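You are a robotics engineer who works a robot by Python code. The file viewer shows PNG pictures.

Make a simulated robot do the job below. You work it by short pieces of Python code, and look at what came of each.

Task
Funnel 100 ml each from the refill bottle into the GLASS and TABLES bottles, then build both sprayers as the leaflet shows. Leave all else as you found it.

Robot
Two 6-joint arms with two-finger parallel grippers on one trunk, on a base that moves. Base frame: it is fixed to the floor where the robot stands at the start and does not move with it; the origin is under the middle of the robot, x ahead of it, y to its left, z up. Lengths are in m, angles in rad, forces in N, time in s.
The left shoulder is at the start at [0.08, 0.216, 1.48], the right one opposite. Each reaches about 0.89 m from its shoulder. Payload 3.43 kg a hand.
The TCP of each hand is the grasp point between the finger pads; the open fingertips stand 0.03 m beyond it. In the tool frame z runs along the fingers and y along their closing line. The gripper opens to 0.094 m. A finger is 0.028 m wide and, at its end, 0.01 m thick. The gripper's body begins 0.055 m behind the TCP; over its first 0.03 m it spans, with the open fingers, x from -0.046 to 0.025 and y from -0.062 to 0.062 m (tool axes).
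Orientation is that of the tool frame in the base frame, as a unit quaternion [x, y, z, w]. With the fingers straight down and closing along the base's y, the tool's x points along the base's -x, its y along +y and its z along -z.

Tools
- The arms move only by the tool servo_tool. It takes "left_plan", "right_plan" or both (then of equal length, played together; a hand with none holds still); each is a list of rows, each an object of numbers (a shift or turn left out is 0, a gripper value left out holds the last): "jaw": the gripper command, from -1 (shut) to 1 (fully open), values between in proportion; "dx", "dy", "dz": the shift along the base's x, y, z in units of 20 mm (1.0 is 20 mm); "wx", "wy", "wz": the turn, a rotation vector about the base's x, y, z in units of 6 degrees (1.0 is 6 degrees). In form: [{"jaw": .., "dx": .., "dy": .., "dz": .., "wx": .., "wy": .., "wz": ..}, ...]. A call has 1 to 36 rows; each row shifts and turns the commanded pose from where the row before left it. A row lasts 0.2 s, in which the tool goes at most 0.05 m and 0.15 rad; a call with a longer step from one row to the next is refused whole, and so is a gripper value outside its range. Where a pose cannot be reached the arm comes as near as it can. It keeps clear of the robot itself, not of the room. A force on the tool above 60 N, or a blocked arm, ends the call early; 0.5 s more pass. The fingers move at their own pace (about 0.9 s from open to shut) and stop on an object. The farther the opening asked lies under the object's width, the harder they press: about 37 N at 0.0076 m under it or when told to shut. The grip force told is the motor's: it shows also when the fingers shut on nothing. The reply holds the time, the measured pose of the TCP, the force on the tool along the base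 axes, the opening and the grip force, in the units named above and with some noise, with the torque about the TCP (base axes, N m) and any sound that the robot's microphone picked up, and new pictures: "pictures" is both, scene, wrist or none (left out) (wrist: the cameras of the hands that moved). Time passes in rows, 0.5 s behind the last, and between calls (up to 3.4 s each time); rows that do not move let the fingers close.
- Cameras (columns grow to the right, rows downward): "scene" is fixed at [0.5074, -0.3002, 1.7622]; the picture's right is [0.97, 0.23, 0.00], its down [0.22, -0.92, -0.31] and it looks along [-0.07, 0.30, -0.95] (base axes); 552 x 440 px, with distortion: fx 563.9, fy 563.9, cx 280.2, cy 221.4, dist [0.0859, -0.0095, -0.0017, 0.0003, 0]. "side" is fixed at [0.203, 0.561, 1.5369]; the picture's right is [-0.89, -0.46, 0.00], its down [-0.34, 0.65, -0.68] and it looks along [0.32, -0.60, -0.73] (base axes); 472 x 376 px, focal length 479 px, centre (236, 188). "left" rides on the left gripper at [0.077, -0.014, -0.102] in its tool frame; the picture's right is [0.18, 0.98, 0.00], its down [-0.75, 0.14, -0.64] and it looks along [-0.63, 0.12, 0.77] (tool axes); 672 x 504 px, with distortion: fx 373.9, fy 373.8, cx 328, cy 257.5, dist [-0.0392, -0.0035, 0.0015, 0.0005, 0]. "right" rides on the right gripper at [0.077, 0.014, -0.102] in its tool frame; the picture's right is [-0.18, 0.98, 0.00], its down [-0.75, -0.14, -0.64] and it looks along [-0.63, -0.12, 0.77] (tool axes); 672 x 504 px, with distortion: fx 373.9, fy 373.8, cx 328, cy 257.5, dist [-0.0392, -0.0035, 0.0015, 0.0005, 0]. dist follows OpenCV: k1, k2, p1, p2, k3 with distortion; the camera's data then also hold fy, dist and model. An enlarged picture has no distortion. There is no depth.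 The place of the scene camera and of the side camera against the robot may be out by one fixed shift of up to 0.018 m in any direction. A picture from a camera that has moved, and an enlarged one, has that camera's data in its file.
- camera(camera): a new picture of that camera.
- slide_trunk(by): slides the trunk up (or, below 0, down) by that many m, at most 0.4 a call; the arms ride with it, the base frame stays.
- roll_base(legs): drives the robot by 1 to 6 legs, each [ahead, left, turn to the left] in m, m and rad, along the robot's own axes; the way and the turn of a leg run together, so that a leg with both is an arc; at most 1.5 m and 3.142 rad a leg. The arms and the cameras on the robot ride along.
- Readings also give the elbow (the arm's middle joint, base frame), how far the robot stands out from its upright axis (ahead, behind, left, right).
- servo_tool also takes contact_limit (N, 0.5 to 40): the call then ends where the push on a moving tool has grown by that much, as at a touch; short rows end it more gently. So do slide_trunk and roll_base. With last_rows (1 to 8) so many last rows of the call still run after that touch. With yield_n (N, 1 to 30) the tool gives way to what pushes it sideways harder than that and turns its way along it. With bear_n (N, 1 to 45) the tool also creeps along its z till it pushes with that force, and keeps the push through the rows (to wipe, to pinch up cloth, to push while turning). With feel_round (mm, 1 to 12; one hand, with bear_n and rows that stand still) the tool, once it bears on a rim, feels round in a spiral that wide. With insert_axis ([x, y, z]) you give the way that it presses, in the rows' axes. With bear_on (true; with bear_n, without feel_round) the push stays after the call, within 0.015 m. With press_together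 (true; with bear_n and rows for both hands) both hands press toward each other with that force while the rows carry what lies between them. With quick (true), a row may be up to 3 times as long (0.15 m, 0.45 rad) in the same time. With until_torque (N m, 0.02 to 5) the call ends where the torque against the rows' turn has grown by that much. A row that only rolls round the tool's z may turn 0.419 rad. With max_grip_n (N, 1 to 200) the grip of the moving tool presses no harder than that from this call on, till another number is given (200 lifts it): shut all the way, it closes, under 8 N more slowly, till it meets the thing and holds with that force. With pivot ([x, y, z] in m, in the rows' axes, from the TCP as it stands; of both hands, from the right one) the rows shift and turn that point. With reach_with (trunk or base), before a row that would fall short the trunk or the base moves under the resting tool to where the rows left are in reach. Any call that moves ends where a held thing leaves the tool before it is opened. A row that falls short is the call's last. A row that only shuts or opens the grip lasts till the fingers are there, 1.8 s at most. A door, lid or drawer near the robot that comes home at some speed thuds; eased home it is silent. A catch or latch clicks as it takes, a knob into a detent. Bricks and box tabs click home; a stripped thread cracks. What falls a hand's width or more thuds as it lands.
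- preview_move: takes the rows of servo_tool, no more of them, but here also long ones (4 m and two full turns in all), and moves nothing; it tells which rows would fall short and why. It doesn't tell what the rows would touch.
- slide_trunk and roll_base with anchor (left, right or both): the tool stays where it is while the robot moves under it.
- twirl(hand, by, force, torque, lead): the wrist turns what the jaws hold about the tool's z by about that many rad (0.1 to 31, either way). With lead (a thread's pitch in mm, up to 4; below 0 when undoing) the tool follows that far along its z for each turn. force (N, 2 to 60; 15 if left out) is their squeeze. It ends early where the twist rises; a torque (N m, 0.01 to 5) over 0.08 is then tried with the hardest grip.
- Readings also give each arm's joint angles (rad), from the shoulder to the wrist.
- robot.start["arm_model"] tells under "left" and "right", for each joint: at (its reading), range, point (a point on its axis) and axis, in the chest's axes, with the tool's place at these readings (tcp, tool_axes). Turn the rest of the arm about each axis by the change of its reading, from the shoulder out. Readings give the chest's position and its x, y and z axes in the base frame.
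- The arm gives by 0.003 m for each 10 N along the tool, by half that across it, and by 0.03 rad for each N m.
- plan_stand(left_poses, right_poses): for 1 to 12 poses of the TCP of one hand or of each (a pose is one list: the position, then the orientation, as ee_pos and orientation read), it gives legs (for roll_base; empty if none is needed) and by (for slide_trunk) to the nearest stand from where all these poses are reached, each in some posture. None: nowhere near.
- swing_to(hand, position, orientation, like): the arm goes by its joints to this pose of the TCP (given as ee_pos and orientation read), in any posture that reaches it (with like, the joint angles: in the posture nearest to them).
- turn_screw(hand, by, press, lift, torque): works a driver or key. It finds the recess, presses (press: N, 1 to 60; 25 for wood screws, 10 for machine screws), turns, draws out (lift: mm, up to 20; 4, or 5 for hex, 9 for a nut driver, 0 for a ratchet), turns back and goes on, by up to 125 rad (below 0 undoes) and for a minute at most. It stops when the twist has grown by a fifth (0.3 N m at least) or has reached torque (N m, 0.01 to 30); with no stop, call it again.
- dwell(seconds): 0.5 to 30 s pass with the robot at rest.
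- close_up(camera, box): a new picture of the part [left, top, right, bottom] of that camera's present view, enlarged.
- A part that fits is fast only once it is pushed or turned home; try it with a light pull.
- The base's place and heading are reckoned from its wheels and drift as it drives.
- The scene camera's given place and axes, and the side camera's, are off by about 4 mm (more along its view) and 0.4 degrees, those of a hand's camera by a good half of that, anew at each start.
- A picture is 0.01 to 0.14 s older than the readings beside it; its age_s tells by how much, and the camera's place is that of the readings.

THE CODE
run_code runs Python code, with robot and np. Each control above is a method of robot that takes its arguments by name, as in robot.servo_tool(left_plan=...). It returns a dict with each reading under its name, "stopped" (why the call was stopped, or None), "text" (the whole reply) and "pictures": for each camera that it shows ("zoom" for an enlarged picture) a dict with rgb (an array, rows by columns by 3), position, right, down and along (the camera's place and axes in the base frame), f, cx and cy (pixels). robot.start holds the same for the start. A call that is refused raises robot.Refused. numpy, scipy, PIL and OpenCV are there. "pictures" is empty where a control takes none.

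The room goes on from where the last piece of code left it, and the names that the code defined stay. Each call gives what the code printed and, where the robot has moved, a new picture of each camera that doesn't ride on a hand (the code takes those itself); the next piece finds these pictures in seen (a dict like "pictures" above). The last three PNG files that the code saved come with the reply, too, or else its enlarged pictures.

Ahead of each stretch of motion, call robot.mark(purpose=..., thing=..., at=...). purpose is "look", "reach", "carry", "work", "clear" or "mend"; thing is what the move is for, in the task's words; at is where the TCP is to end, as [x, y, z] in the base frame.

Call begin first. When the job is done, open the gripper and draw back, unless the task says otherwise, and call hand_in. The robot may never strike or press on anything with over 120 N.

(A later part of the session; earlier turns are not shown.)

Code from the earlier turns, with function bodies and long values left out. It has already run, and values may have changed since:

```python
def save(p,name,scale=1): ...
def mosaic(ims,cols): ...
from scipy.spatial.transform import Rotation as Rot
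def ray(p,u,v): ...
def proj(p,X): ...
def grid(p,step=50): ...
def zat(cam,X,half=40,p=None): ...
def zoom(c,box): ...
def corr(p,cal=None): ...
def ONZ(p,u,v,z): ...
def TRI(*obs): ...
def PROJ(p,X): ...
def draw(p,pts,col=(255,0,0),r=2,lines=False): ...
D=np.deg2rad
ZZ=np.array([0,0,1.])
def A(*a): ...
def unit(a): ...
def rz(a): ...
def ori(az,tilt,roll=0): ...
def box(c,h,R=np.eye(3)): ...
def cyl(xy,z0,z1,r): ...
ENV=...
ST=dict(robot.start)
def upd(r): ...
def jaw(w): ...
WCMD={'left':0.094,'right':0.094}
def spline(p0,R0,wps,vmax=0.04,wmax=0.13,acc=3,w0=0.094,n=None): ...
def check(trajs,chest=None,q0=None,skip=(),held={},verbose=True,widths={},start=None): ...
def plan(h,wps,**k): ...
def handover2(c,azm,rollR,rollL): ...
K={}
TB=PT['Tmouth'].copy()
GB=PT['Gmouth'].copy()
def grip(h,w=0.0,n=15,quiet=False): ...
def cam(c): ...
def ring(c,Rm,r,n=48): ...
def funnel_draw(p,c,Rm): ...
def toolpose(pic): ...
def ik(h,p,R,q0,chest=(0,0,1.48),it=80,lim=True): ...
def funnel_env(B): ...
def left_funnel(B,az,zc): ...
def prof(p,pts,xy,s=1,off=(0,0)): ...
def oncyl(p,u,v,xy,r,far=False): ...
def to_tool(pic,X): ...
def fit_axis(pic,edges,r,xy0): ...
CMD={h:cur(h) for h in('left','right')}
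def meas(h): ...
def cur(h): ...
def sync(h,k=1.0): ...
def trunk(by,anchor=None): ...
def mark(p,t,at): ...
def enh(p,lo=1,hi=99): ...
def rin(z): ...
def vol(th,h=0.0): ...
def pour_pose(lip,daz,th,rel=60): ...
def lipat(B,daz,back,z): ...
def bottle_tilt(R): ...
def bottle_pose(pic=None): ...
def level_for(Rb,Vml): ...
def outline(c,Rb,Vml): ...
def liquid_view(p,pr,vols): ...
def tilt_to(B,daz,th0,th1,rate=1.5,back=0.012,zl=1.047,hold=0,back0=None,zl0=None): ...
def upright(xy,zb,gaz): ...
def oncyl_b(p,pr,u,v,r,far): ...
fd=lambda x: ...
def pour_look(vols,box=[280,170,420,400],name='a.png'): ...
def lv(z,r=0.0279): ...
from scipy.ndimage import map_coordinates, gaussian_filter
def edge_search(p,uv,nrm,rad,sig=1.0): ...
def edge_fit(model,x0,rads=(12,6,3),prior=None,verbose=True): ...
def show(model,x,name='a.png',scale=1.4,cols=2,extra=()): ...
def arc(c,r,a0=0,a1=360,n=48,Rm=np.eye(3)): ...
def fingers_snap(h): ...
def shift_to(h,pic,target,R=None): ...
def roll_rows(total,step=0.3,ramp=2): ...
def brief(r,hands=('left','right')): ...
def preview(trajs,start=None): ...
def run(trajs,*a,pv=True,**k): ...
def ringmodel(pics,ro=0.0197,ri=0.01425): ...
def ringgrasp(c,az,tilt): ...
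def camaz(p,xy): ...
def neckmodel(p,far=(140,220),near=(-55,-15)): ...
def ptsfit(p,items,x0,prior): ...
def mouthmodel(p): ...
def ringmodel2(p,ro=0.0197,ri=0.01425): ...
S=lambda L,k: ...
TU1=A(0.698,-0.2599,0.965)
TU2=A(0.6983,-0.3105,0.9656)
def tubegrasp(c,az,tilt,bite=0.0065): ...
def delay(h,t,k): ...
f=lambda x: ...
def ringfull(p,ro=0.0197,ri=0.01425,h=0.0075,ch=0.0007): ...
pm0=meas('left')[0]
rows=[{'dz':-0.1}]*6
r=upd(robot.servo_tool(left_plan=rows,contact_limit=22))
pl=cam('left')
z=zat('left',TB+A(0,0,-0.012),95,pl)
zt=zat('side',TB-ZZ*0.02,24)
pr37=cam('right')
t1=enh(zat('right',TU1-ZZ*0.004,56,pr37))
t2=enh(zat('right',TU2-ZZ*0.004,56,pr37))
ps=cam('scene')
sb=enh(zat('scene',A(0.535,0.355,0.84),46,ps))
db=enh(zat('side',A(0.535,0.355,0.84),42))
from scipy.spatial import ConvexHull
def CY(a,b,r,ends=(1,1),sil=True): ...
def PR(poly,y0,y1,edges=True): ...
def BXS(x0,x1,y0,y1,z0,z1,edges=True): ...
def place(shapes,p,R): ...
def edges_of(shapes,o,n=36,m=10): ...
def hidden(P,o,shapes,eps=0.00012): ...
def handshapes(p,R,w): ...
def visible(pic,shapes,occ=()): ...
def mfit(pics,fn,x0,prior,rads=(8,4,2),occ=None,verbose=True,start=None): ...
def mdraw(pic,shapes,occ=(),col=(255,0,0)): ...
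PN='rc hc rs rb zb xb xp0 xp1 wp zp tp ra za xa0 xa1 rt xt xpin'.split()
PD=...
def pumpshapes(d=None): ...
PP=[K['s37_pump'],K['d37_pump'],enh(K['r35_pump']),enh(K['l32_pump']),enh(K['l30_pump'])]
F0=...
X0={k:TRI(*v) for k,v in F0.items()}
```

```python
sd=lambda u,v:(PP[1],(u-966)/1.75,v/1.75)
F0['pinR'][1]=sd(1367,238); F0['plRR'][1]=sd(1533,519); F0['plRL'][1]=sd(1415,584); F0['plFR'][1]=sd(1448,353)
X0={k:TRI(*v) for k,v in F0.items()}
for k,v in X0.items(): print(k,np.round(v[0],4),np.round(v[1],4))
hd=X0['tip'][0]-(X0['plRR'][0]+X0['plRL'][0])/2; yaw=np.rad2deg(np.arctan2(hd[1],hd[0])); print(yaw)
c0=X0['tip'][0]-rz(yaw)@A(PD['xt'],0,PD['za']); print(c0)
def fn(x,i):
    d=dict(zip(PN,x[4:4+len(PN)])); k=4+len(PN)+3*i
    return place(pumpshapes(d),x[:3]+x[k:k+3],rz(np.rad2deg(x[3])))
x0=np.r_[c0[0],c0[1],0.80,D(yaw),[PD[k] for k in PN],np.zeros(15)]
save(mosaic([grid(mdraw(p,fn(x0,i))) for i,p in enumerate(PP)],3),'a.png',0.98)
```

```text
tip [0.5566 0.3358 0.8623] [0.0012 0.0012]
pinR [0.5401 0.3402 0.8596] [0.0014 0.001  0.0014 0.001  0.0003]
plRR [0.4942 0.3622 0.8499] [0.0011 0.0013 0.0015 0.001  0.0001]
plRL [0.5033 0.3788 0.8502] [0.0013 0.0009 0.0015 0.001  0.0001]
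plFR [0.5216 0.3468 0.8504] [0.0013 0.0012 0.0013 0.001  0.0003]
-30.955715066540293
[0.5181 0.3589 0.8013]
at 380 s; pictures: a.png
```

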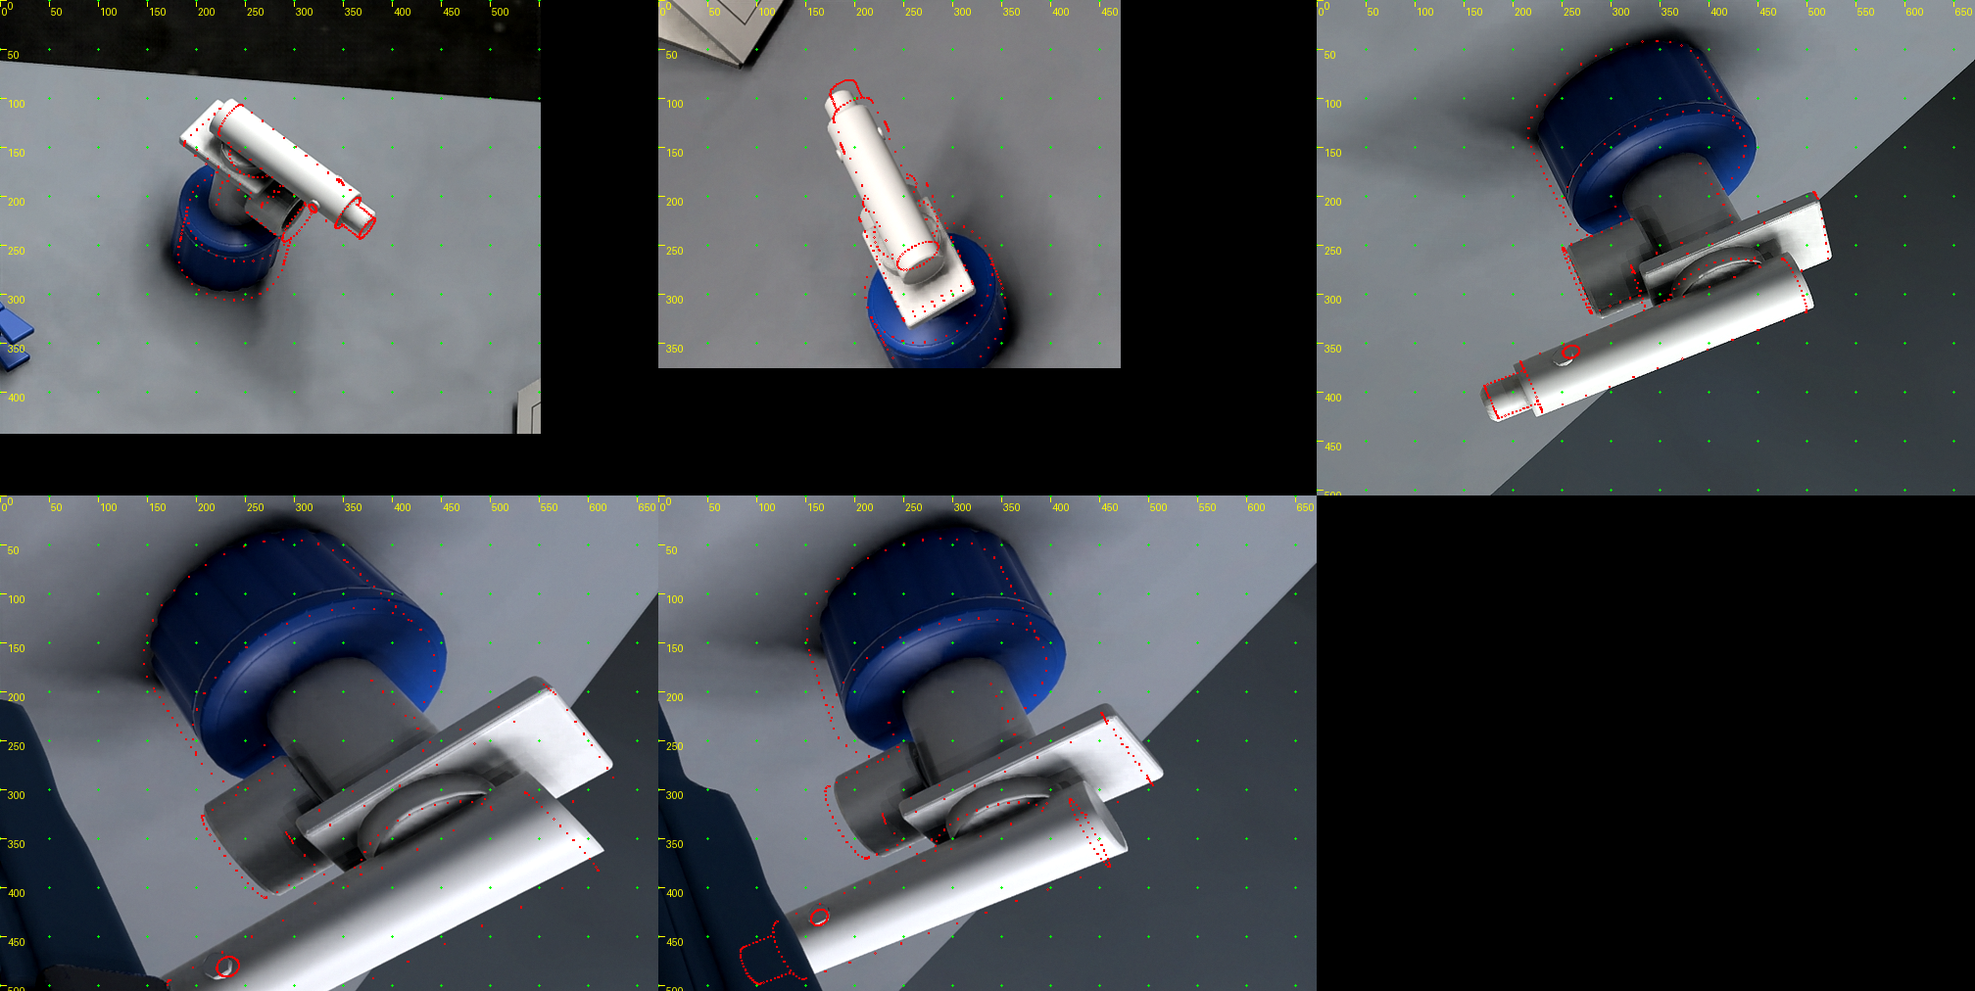

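```python
def edges_of(shapes,o,n=36,m=14):
    Ps=[];Ts=[]
    for s in shapes:
        if s['t']=='cy':
            ax=unit(s['b']-s['a']); w=o-s['a']; w=w-(w@ax)*ax; d=np.linalg.norm(w); e1=w/d; e2=np.cross(ax,e1); r=s['r']
            nn=s.get('n',n if r>0.01 else 20 if r>0.003 else 8)
            an=(np.arange(nn)+0.5)*2*np.pi/nn; C=np.cos(an)[:,None]*e1+np.sin(an)[:,None]*e2; T=-np.sin(an)[:,None]*e1+np.cos(an)[:,None]*e2
            for k,c in enumerate((s['a'],s['b'])):
                if s['ends'][k]: Ps.append(c+r*C); Ts.append(T)
            if s['sil']:
                ca=min(0.999,r/d); sa=np.sqrt(1-ca*ca); t=np.linspace(0.08,0.92,m)[:,None]
                for sg in(-1,1): Ps.append(s['a']+t*(s['b']-s['a'])+r*(ca*e1+sg*sa*e2)); Ts.append(np.tile(ax,(m,1)))
        else:
            for i,j in s['E']:
                a,b=s['V'][i],s['V'][j]; t=np.linspace(0.15,0.85,7)[:,None]; Ps.append(a+t*(b-a)); Ts.append(np.tile(unit(b-a),(7,1)))
    return np.vstack(Ps),np.vstack(Ts)
x0=np.r_[c0[0]-0.0012,c0[1]+0.0008,0.80,D(-30),[PD[k] for k in PN],np.zeros(15)]
x0[4+PN.index('xt')]=0.046; x0[4+PN.index('xa1')]=0.0385; x0[4+PN.index('xpin')]=0.030; x0[4+PN.index('zp')]=0.0503; x0[4+PN.index('hc')]=0.0215
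prior=np.r_[0.003,0.003,0.0005,0.05,[0.0015]*len(PN),[0.0012]*15]
occ=[(),(),(),handshapes(*toolpose(PP[3]),0.0536),handshapes(*toolpose(PP[4]),0.056)]
x=mfit(PP,fn,x0,prior,rads=(14,9,6,4,2),occ=occ)
print(np.round(x[:3],4),np.rad2deg(x[3])); print({k:round(v,4) for k,v in zip(PN,x[4:])}); print(np.round(x[4+len(PN):].reshape(-1,3)*1000,1))
save(mosaic([grid(mdraw(p,fn(x,i),occ[i])) for i,p in enumerate(PP[:2])],2),'a.png',1.75)
save(mosaic([grid(mdraw(PP[i],fn(x,i),occ[i])) for i in (2,3)],2),'b.png',1.45)
```

```text
mfit median px 0.46 n 1219
[0.5158 0.3604 0.8001] -28.72612042787896
{'rc': np.float64(0.0176), 'hc': np.float64(0.0226), 'rs': np.float64(0.0085), 'rb': np.float64(0.0083), 'zb': np.float64(0.0391), 'xb': np.float64(0.0219), 'xp0': np.float64(-0.0198), 'xp1': np.float64(0.0119), 'wp': np.float64(0.0098), 'zp': np.float64(0.0505), 'tp': np.float64(0.0026), 'ra': np.float64(0.006), 'za': np.float64(0.0594), 'xa0': np.float64(-0.0119), 'xa1': np.float64(0.0399), 'rt': np.float64(0.0039), 'xt': np.float64(0.0475), 'xpin': np.float64(0.0307)}
[[-0.9  0.8  0.7]
 [-0.3  0.9 -0.7]
 [ 1.4  0.   0.3]
 [ 0.3 -1.1 -0.1]
 [-0.7 -0.5  0.3]]
at 380 s; pictures: a.png, b.png
```

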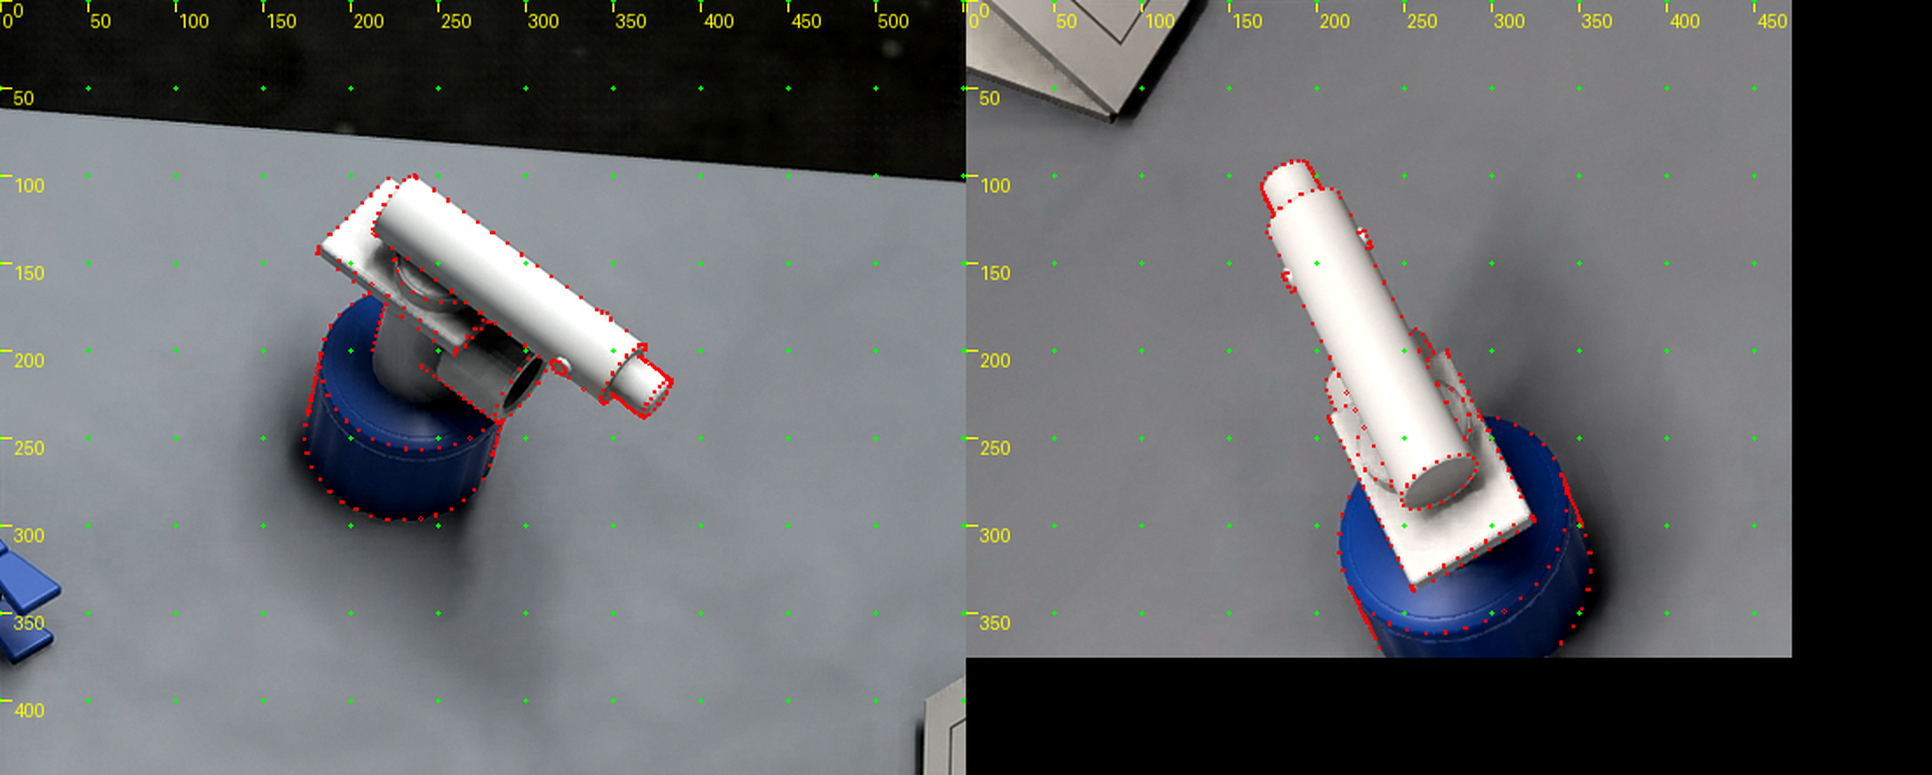

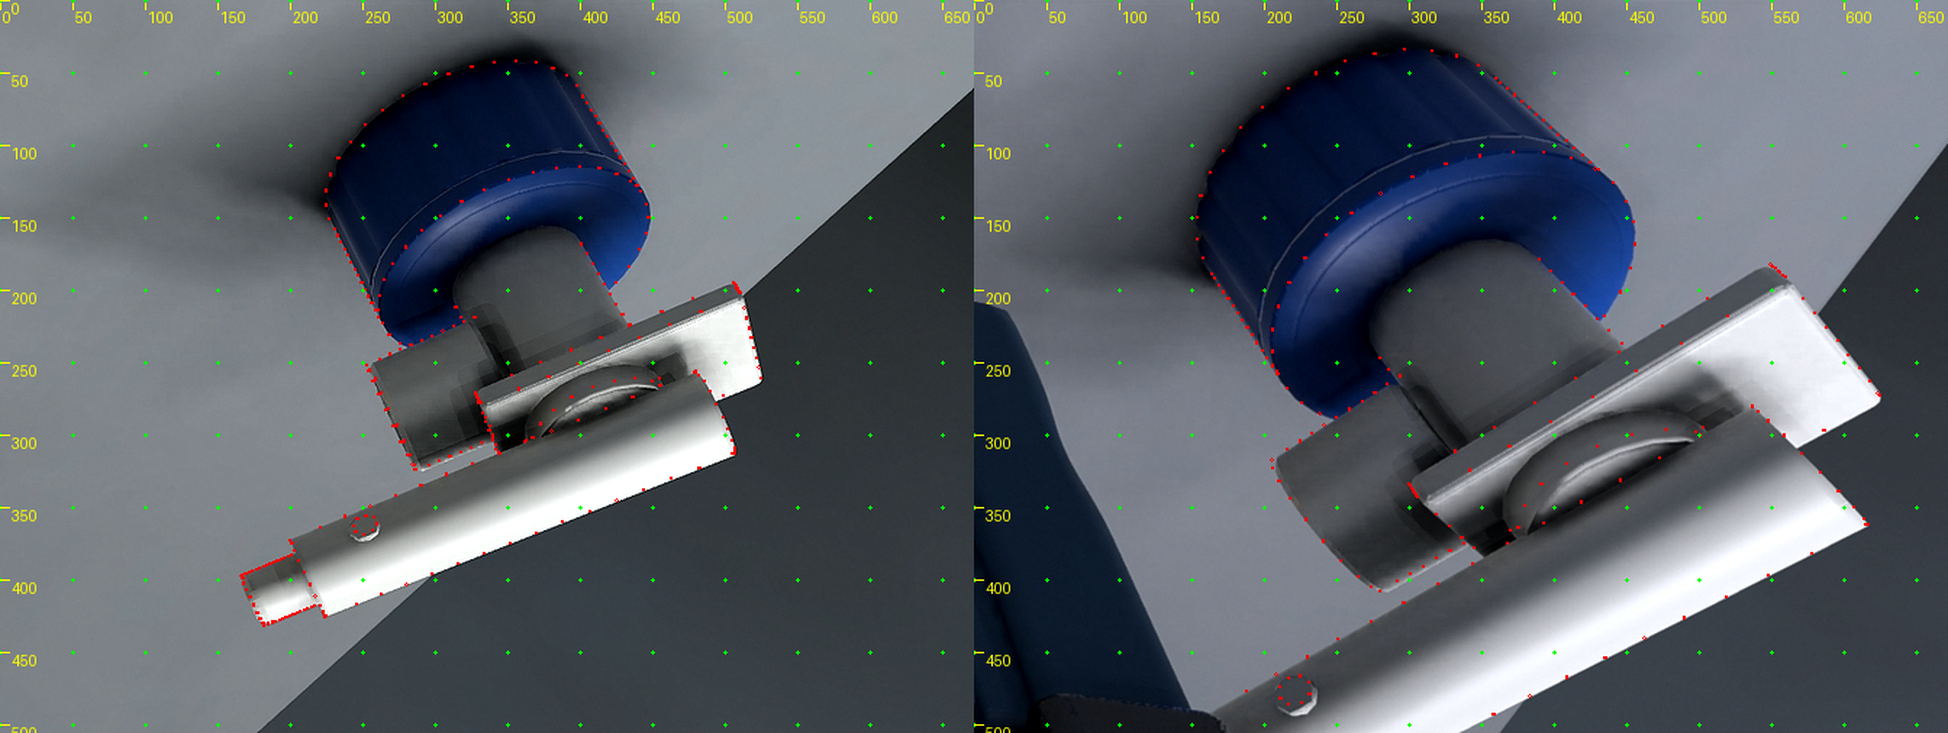

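```python
PD=dict(zip(PN,x[4:4+len(PN)])); BP=x[:3].copy(); BPyaw=float(np.rad2deg(x[3]))
TD=dict(rd=0.0126,hd=0.0035,rp=0.0095,hp=0.0115,rt=0.003,L=0.16)
def tubeshapes(d=None,L=None):
    g=type('g',(),d or TD)
    return [CY((0,0,-g.hd+0.0004),(0,0,-0.0004),g.rd),CY((0,0,-g.hp),(0,0,-g.hd),g.rp,ends=(1,0)),CY((0,0,-(L or g.L)),(0,0,-g.hp),g.rt,ends=(0,0)),CY((0,0,-0.001),(0,0,0),0.002,ends=(0,1),sil=False)]
def RV(a,b,c=0): return Rot.from_rotvec([a,b,c]).as_matrix()
tw=enh(zoom('right',[225,0,415,180]))
c1=ONZ(t1,306,315.5,0.965); print(c1)
def fnT(x,i):
    d=dict(TD); d.update(rd=x[5],hd=x[6],rp=x[7],hp=x[8],rt=x[9]); return place(tubeshapes(d,0.10),x[:3],RV(x[3],x[4]))
x0=np.r_[c1,0,0,0.0126,0.0035,0.0095,0.0115,0.003]
xt=mfit([t1,tw],fnT,x0,[0.003,0.003,0.0003,0.03,0.03,0.0005,0.001,0.001,0.002,0.0005],rads=(12,8,4,2))
print(np.round(xt,4),np.rad2deg(xt[3:5]))
save(mosaic([grid(mdraw(p,fnT(xt,0))) for p in (t1,tw)],2),'a.png',1.45)
```

```text
[ 0.6988 -0.2614  0.965 ]
mfit median px 0.46 n 222
[ 0.6987 -0.2614  0.965  -0.0181 -0.0018  0.0125  0.0044  0.0091  0.0114  0.003 ] [-1.0362 -0.1028]
at 380 s; pictures: a.png
```

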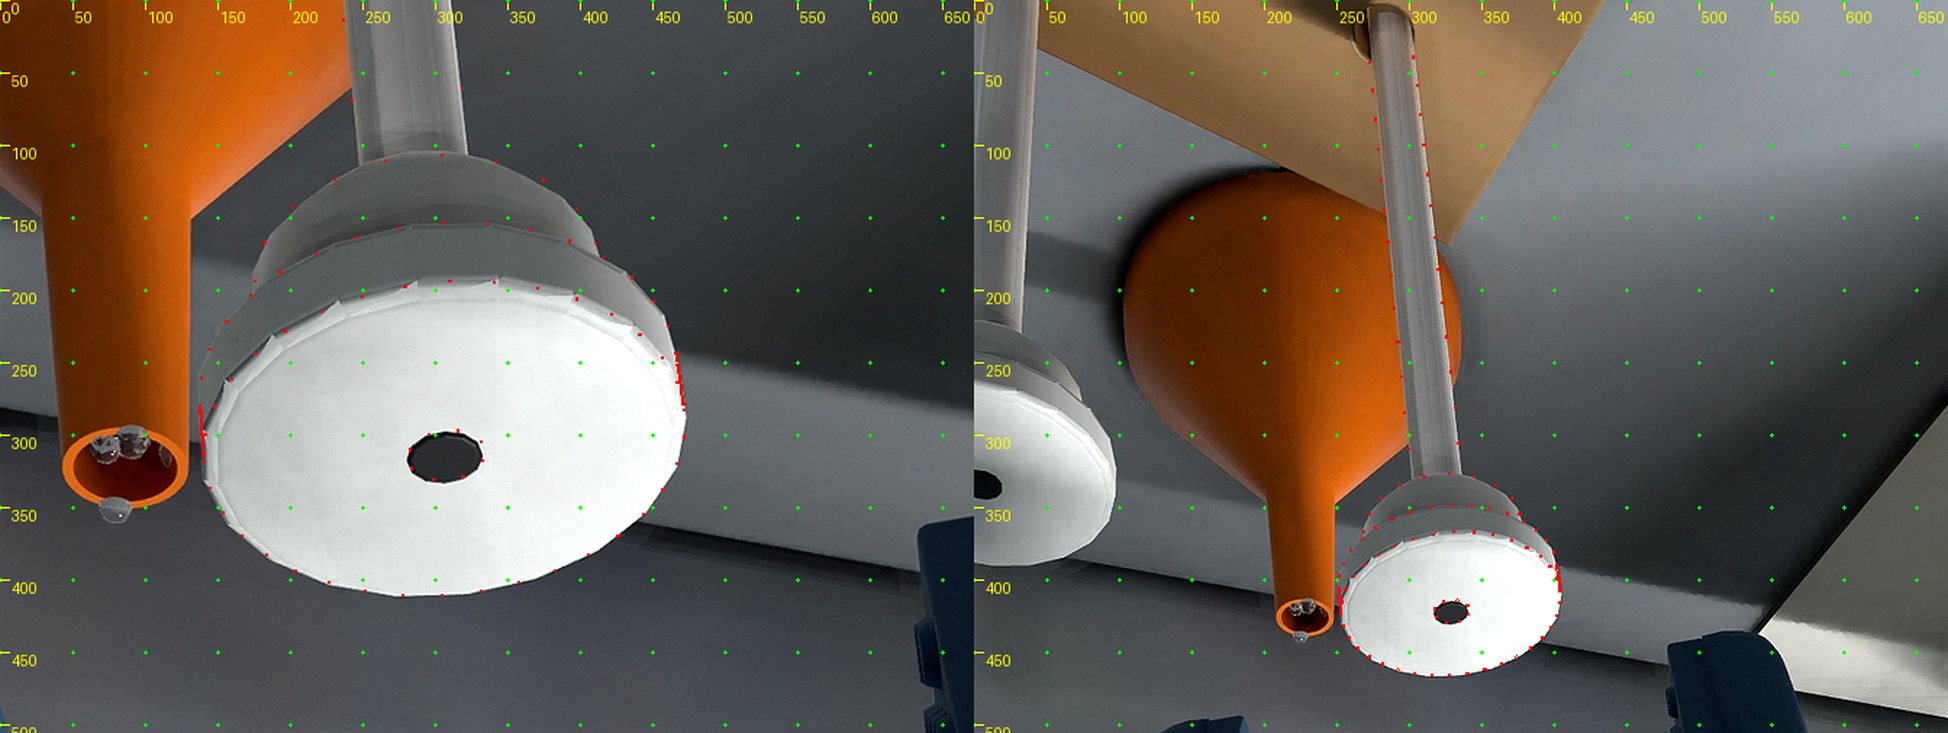

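```python
TD.update(rd=0.0125,hd=0.0044,rp=0.0091,hp=0.0114,rt=0.003)
def tubegrasp(c,az,tilt,bite=0.0075,fw=0.0025):
    R=ori(az,tilt); corner=A(0.0135,0,0.0295)
    return np.array(c)-ZZ*bite-rz(az)@A(fw,0,0)-R@corner,R
ENV['bpump']=cyl(BP[:2],0.8,0.823,0.018); ENV['bpump2']=box(BP+rz(BPyaw)@A(0.014,0,0.047),(0.034,0.01,0.019),rz(BPyaw))
ENV['Tfl']=cyl(TB[:2],0.944,0.958,0.02); ENV['Gfl']=cyl(GB[:2],0.944,0.958,0.02)
pT1,RT1=tubegrasp(xt[:3],38,28)
tR=shift_to('right',pr37,pT1); print(tR[0],pT1,meas('right')[0],cur('right')[0])
pm,Rm=meas('left'); CMD['left']=(pm-ZZ*0.009,ori(-25,0))
RP=ori(BPyaw+180,0); pP=BP+ZZ*0.0345
WCMD['left']=0.052
start={'left':(pm,ori(-25,0),0.052)}
tL=spline(pm,ori(-25,0),[(pm+ZZ*0.045,ori(-20,0),0.052),(A(0.525,0.03,1.03),ori(20,0),0.054),(A(0.53,0.17,1.01),ori(70,0),0.056),(A(0.52,0.31,0.95),ori(120,0),0.056),(pP+ZZ*0.06,RP,0.056)],w0=0.052,wmax=0.145)
WCMD['left']=0.0
check({'left':tL},skip=('Tfl',),start=start)
q,e=ik('left',pP,RP,A(-0.3,0.7,0,0.6,0,-1.2,2.3),ST['chest position']); print(np.round(q,2),e)
check({'right':plan('right',[(pT1,RT1,0.04)],vmax=0.012)},skip=('tube1','tube1h'))
```

```text
[ 0.6962 -0.2638  0.9885] [ 0.6952 -0.2641  0.9899] [ 0.6829 -0.2695  1.0183] [ 0.6843 -0.2701  1.0187]
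rows 24 {'left': {'err': 0.0, 'dq': 0.13, 'marg': 0.11, 'err_i': 23, 'dq_i': 2, 'j': (5, 7)}} armarm (0.1478, 'rightfore', 'leftbody', 1)
  near: [('l', 'Tneck', 0.0092, 'finger', 0), ('l', 'bpump2', 0.0151, 'finger', 22), ('l', 'Gneck', 0.0222, 'finger', 8), ('l', 'Tsh', 0.0246, 'finger', 0), ('l', 'Gfl', 0.0366, 'finger', 9), ('l', 'Tbody', 0.0416, 'finger', 0), ('l', 'bpump', 0.0428, 'finger', 23)]
  q: {'left': array([ 0.32,  0.32,  0.  ,  1.18, -0.  , -1.5 ,  2.32])}
[ 0.32  0.39  0.    0.88 -0.   -1.27  2.32] 7.434423128779992e-06
rows 5 {'right': {'err': 0.0, 'dq': 0.06, 'marg': 0.66, 'err_i': 4, 'dq_i': 2, 'j': (5, 0)}} armarm (0.147, 'leftwrist', 'rightfore', 4)
  near: [('r', 'tube2h', 0.01, 'finger', 4), ('r', 'tube2', 0.0177, 'finger', 4), ('r', 'rcap', 0.0499, 'body', 4), ('r', 'refill', 0.0637, 'body', 4)]
  q: {'right': array([ 0.2 ,  0.61,  0.  ,  0.94,  0.39, -1.24, -0.93])}
at 380 s; pictures: none, as the robot has not moved
```

```python
mark('clear','yellow ring',pm+ZZ*0.045)
r=upd(robot.servo_tool(left_plan=[{'dz':0.225},{'dz':0.225},{'jaw':jaw(0.052)},{},{},{}])); brief(r,['left'])
CMD['left']=(meas('left')[0].copy(),ori(-25,0)); WCMD['left']=0.052; sync('left',0.4)
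p,R=cur('left')
tL=plan('left',[(p+ZZ*0.045,ori(-20,0),0.052),(A(0.525,0.03,1.03),ori(20,0),0.054),(A(0.53,0.17,1.01),ori(70,0),0.056),(A(0.52,0.31,0.95),ori(120,0),0.056),(pP+ZZ*0.06,RP,0.056)],wmax=0.145)
tgt=0.5*(tR[0]+pT1+(cur('right')[0]-meas('right')[0]))
tRr=plan('right',[(tgt,RT1,0.04)],vmax=0.008)
mark('reach','dip tube and blue pump',tgt)
r=run({'left':tL,'right':delay('right',tRr,10)})
pr38=cam('right'); t38=enh(zat('right',xt[:3]-ZZ*0.006,80,pr38)); pl38=cam('left'); b38=enh(zat('left',BP+ZZ*0.035,110,pl38))
def tubefit(p,c,rv=(0,0),w=0.04,L=0.10,pz=0.0005,rads=(10,6,3,2)):
    f=lambda x,i:place(tubeshapes(None,L),x[:3],RV(x[3],x[4])); oc=[handshapes(*toolpose(p),w)] if p['cam'] in('left','right') else None
    x=mfit([p],f,np.r_[c,rv],[0.003,0.003,pz,0.03,0.03],rads=rads,occ=oc); return x,mdraw(p,f(x,0),oc[0] if oc else ())
x1,v1=tubefit(t38,xt[:3],xt[3:5]); print(np.round(x1,4),'tool',np.round(to_tool(t38,x1[:3]),4),'want',np.round((xt[:3]-pT1)@RT1,4))
def pumpfit(pics,c,yaw,occ=None,prior=(0.004,0.004,0.0005,0.05,0,0),rads=(12,7,4,2),extra=()):
    f=lambda x,i:place(pumpshapes()+list(extra),x[:3],RV(x[4],x[5])@rz(np.rad2deg(x[3])))
    x=mfit(pics,f,np.r_[c,D(yaw),0,0],prior,rads=rads,occ=occ); return x,[mdraw(p,f(x,i),occ[i] if occ else ()) for i,p in enumerate(pics)]
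xp,v2=pumpfit([b38],BP,BPyaw,occ=[handshapes(*toolpose(b38),0.056)]); print(np.round(xp[:3],4),np.rad2deg(xp[3]),np.round(to_tool(b38,xp[:3]),4))
save(mosaic([grid(v1),grid(v2[0])],2),'a.png',1.45)
```

```text
t=381.3 stopped=None chest=1.491
 left p=[0.4969, -0.047, 0.9755] q=[-0.56  0.39  0.    1.32  0.   -1.71  0.12] w=0.0520 g=0.0 F=[0.0, -0.3, 0.0] mean=[0.46, 0.16, 0.19] T=[0.01, -0.01, -0.02]
t=386.6 stopped=None chest=1.491
 left p=[0.5159, 0.3624, 0.8943] q=[ 0.32  0.3   0.    1.2   0.   -1.49  2.31] w=0.0558 g=0.0 F=[-0.4, -0.8, -0.4] T=[0.05, -0.01, 0.02]
 right p=[0.695, -0.2626, 0.9873] q=[ 0.19  0.59  0.    0.96  0.38 -1.24 -0.93] w=0.0408 g=0.1 F=[-0.8, -0.8, -0.5] T=[-0.01, 0.01, -0.03]
  off(mm,deg) left [ 0.1  2.  -0.3] [ 0.03 -0.36 -0.35]
  off(mm,deg) right [-0.6  1.2 -1.4] [-0.1  -0.08  0.11]
mfit median px 0.53 n 61
[ 0.6986 -0.2614  0.965  -0.041   0.0384] tool [ 0.0096 -0.0009  0.0223] want [ 0.0078 -0.      0.0241]
mfit median px 0.55 n 136
[0.5156 0.3604 0.8003] -28.57593326588064 [0.0022 0.0026 0.092 ]
at 387 s; pictures: scene, side, a.png
```

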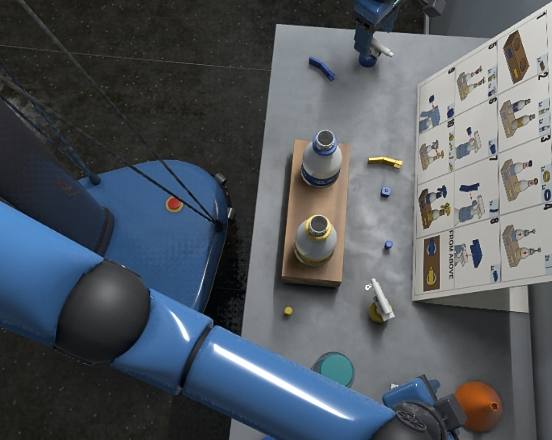

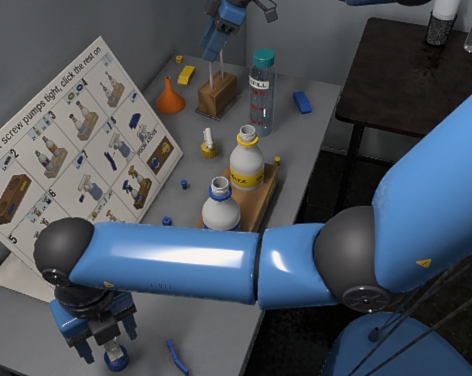

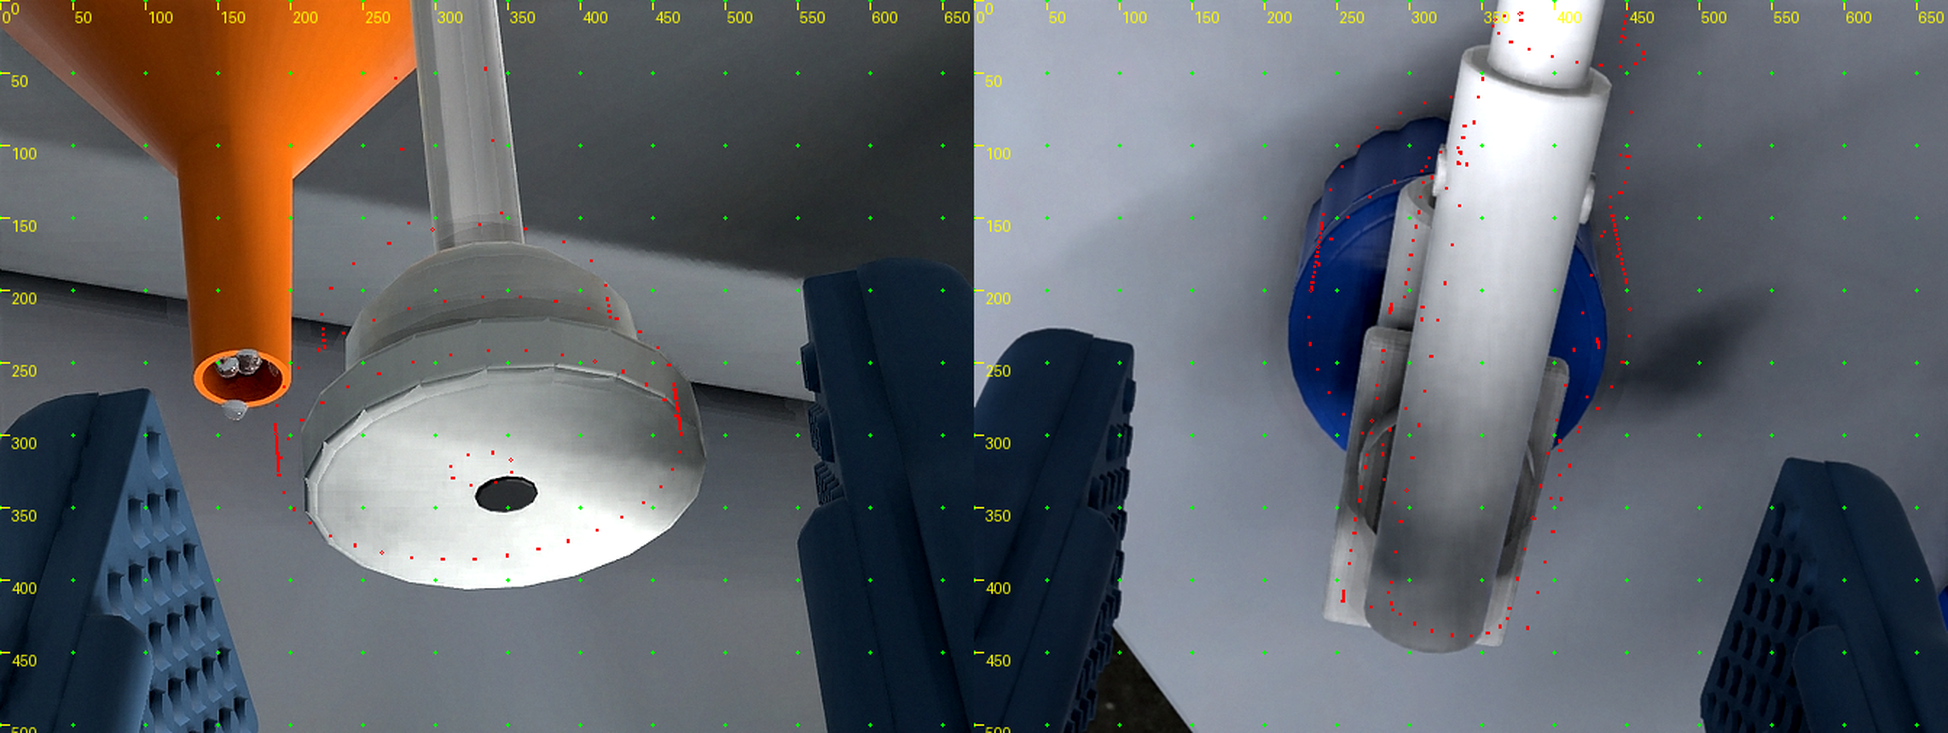

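```python
def coarse(pic,shapes,occ=(),rad=36,plane=None):
    "3D shift that best lays the model's edges on the picture's"
    P,T,uv,ok=visible(pic,shapes,occ); tg=PROJ(pic,P+T*1e-4)-uv; tg/=np.linalg.norm(tg,axis=1)[:,None]+1e-12; nn=np.stack([-tg[:,1],tg[:,0]],1)[ok]; uv=uv[ok]
    if '_gr' not in pic:
        I=np.sqrt(pic['rgb'].astype(float)+4); pic['_gr']=[np.stack([gaussian_filter(I[...,c],2,order=o) for c in range(3)],-1) for o in((0,1),(1,0))]
    gx,gy=pic['_gr']; H,W=gx.shape[:2]; best=(-1,0,0)
    s=np.arange(-rad,rad+1,2)
    for du in s:
        uu=np.clip(np.round(uv[:,0]+du).astype(int),0,W-1)[None,:]; vv=np.clip(np.round(uv[None,:,1]+s[:,None]).astype(int),0,H-1)
        g=np.linalg.norm(gx[vv,uu]*nn[None,:,0,None]+gy[vv,uu]*nn[None,:,1,None],axis=2); sc=np.minimum(g,0.35).mean(1); j=sc.argmax()
        best=max(best,(sc[j],du,s[j]))
    c=P[ok].mean(0); u0=PROJ(pic,c); o,d=ray(corr(pic),u0[0]+best[1],u0[1]+best[2])
    n=d if plane is None else np.array(plane,float)
    return o+d*((c-o)@n)/(d@n)-c
def tubefit(p,c,rv=(0,0),w=0.04,L=0.10,pz=0.0005,rads=(6,3,2)):
    f=lambda x,i:place(tubeshapes(None,L),x[:3],RV(x[3],x[4])); oc=[handshapes(*toolpose(p),w)] if p['cam'] in('left','right') else None
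    x0=np.r_[c,rv]; x0[:3]+=coarse(p,f(x0,0),oc[0] if oc else ())
    x=mfit([p],f,x0,[0.003,0.003,pz,0.03,0.03],rads=rads,occ=oc); return x,mdraw(p,f(x,0),oc[0] if oc else ())
def pumpfit(pics,c,yaw,occ=None,prior=(0.004,0.004,0.002,0.05,0,0),rads=(7,4,2),extra=(),rv=(0,0)):
    f=lambda x,i:place(pumpshapes()+list(extra),x[:3],RV(x[4],x[5])@rz(np.rad2deg(x[3])))
    x0=np.r_[c,D(yaw),rv]; x0[:3]+=coarse(pics[0],f(x0,0),occ[0] if occ else ())
    x=mfit(pics,f,x0,prior,rads=rads,occ=occ); return x,[mdraw(p,f(x,i),occ[i] if occ else ()) for i,p in enumerate(pics)]
x1,v1=tubefit(t38,xt[:3],xt[3:5],pz=0.002); print(np.round(x1,4),'tool',np.round(to_tool(t38,x1[:3]),4),'want',np.round((xt[:3]-pT1)@RT1,4))
xp,v2=pumpfit([b38],BP,BPyaw,occ=[handshapes(*toolpose(b38),0.056)]); print(np.round(xp[:3],4),np.rad2deg(xp[3]),np.round(to_tool(b38,xp[:3]),4))
print(toolpose(b38)[0],meas('left')[0],cur('left')[0],np.rad2deg(np.arctan2(toolpose(b38)[1][1,0],toolpose(b38)[1][0,0])))
zs=enh(zat('side',xt[:3],22))
save(mosaic([grid(v1),grid(v2[0])],2),'a.png',1.45); save(zs,'b.png',1.6)
```

```text
mfit median px 0.54 n 112
[ 0.6994 -0.2593  0.9657 -0.0169 -0.0035] tool [0.0076 0.0003 0.0225] want [ 0.0078 -0.      0.0241]
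mfit median px 0.48 n 213
[0.514  0.3636 0.7992] -28.75786414009363 [-0.0007  0.0006  0.0931]
[0.5142 0.3635 0.8923] [0.5159 0.3624 0.8943] [0.5158 0.361  0.8945] -28.96489461727001
at 387 s; pictures: a.png, b.png
```

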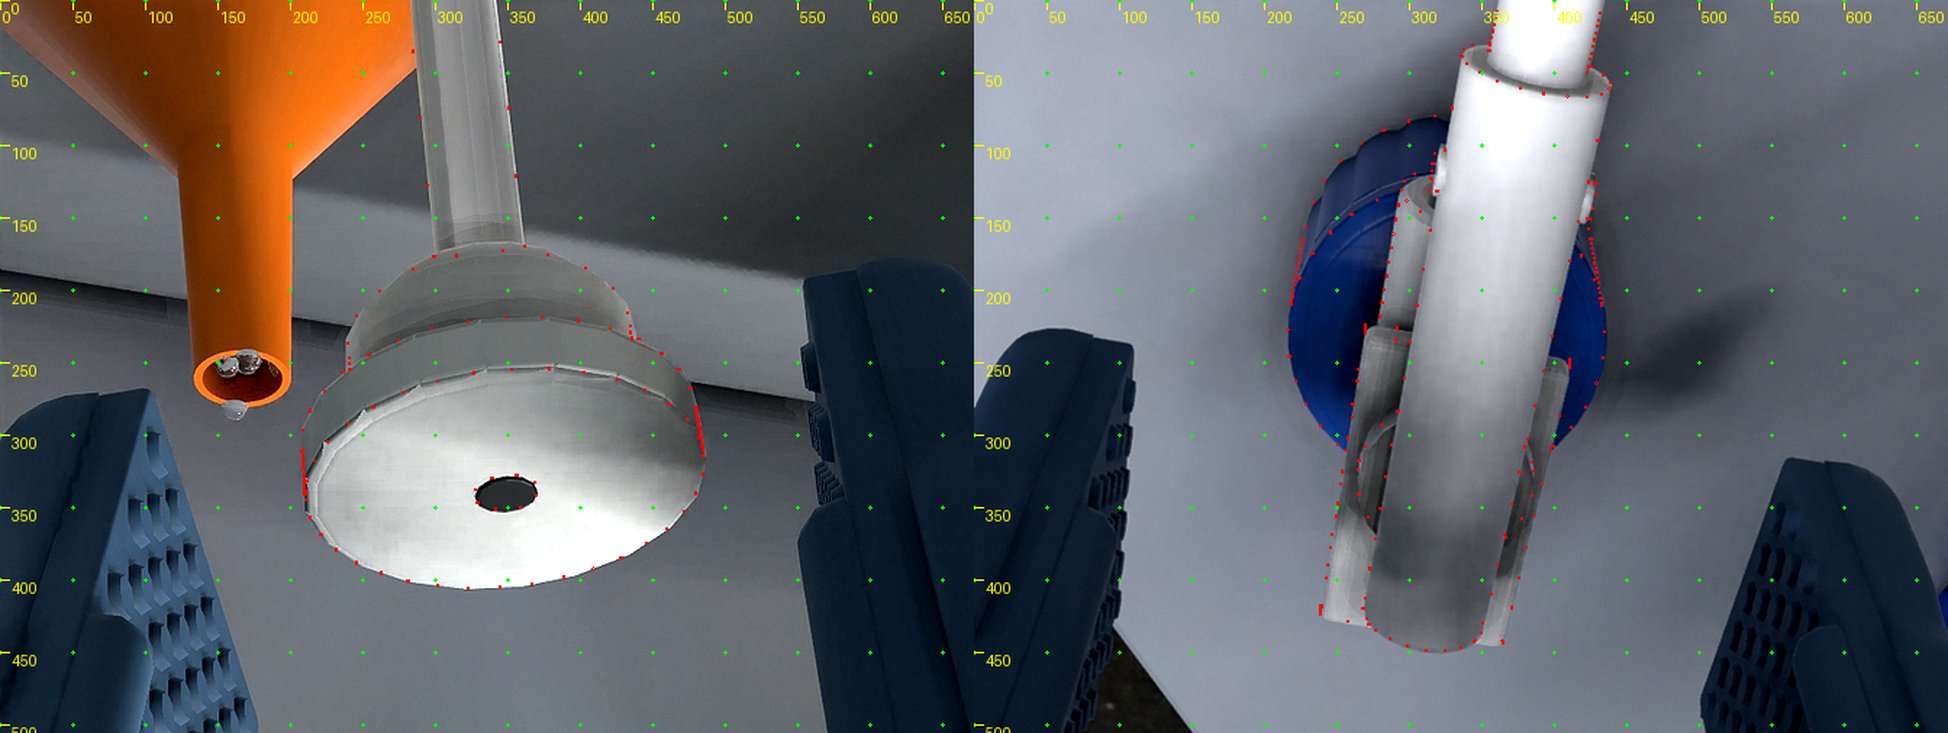

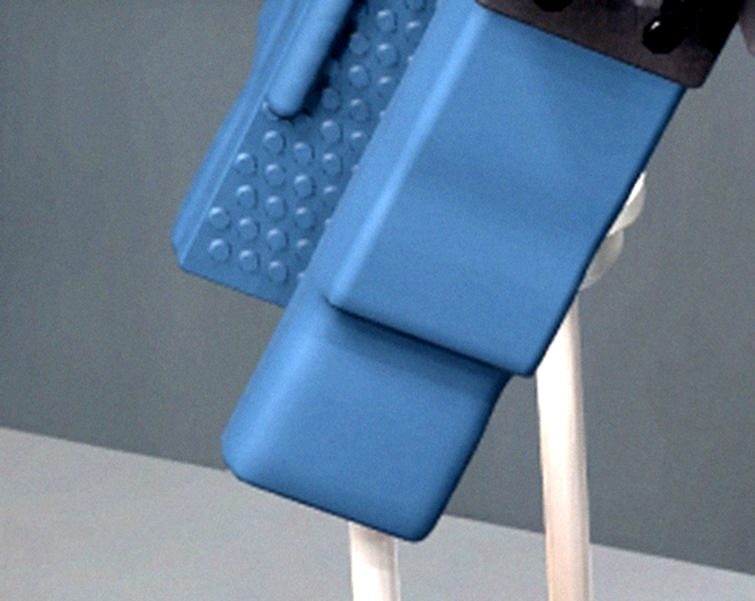

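```python
p,R=cur('right'); pl_,Rl_=cur('left')
tL=plan('left',[(pl_+Rl_@A(-0.0005,0.0004,0.0585),Rl_,0.056)],vmax=0.02,acc=2)
tR_=[(p+ZZ*0.0013,R,0.04)]*len(tL)
r=run({'left':tL,'right':tR_},quiet=True)
r=upd(robot.servo_tool(left_plan=[{'jaw':-1}],right_plan=[{'jaw':-1}],max_grip_n=18)); WCMD.update(left=0.0,right=0.0); brief(r)
pr39=cam('right'); t39=enh(zat('right',xt[:3]-ZZ*0.012,100,pr39)); pl39=cam('left'); b39=enh(zat('left',BP+ZZ*0.035,150,pl39))
p,R=toolpose(t39); x1,v1=tubefit(t39,p+R@A(0.0082,0,0.0237),xt[3:5],w=0.024,pz=0.002); print(np.round(x1,4),'tool',np.round(to_tool(t39,x1[:3]),4))
p,R=toolpose(b39); xp,v2=pumpfit([b39],p+R@A(0,0,0.0346),BPyaw,occ=[handshapes(p,R,0.034)],prior=(0.004,0.004,0.002,0.05,0.02,0.02)); print(np.round(xp[:3],4),np.rad2deg(xp[3:]),np.round(to_tool(b39,xp[:3]),4))
save(mosaic([grid(v1),grid(v2[0])],2),'a.png',1.45)
```

```text
t=389.3 stopped=None chest=1.491
 left p=[0.5138, 0.362, 0.8339] q=[ 0.32  0.37  0.    0.91  0.   -1.27  2.31] w=0.0350 g=15.3 F=[-1.0, -0.8, -0.3] mean=[-0.06, 0.02, -0.04] T=[-0.01, 0.0, 0.01]
 right p=[0.6945, -0.2627, 0.9887] q=[ 0.2   0.59  0.    0.96  0.38 -1.24 -0.93] w=0.0227 g=15.2 F=[0.2, 1.2, -0.2] mean=[-0.02, 0.18, 0.05] T=[-0.02, -0.03, 0.01]
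mfit median px 0.58 n 74
[ 0.7012 -0.2613  0.9634 -0.0061 -0.0104] tool [ 0.007  -0.0008  0.0259]
mfit median px 0.51 n 170
[0.5144 0.3619 0.7996] [-28.4007   0.2746  -0.0467] [ 0.0004 -0.0006  0.0338]
at 389 s; pictures: scene, side, a.png
```

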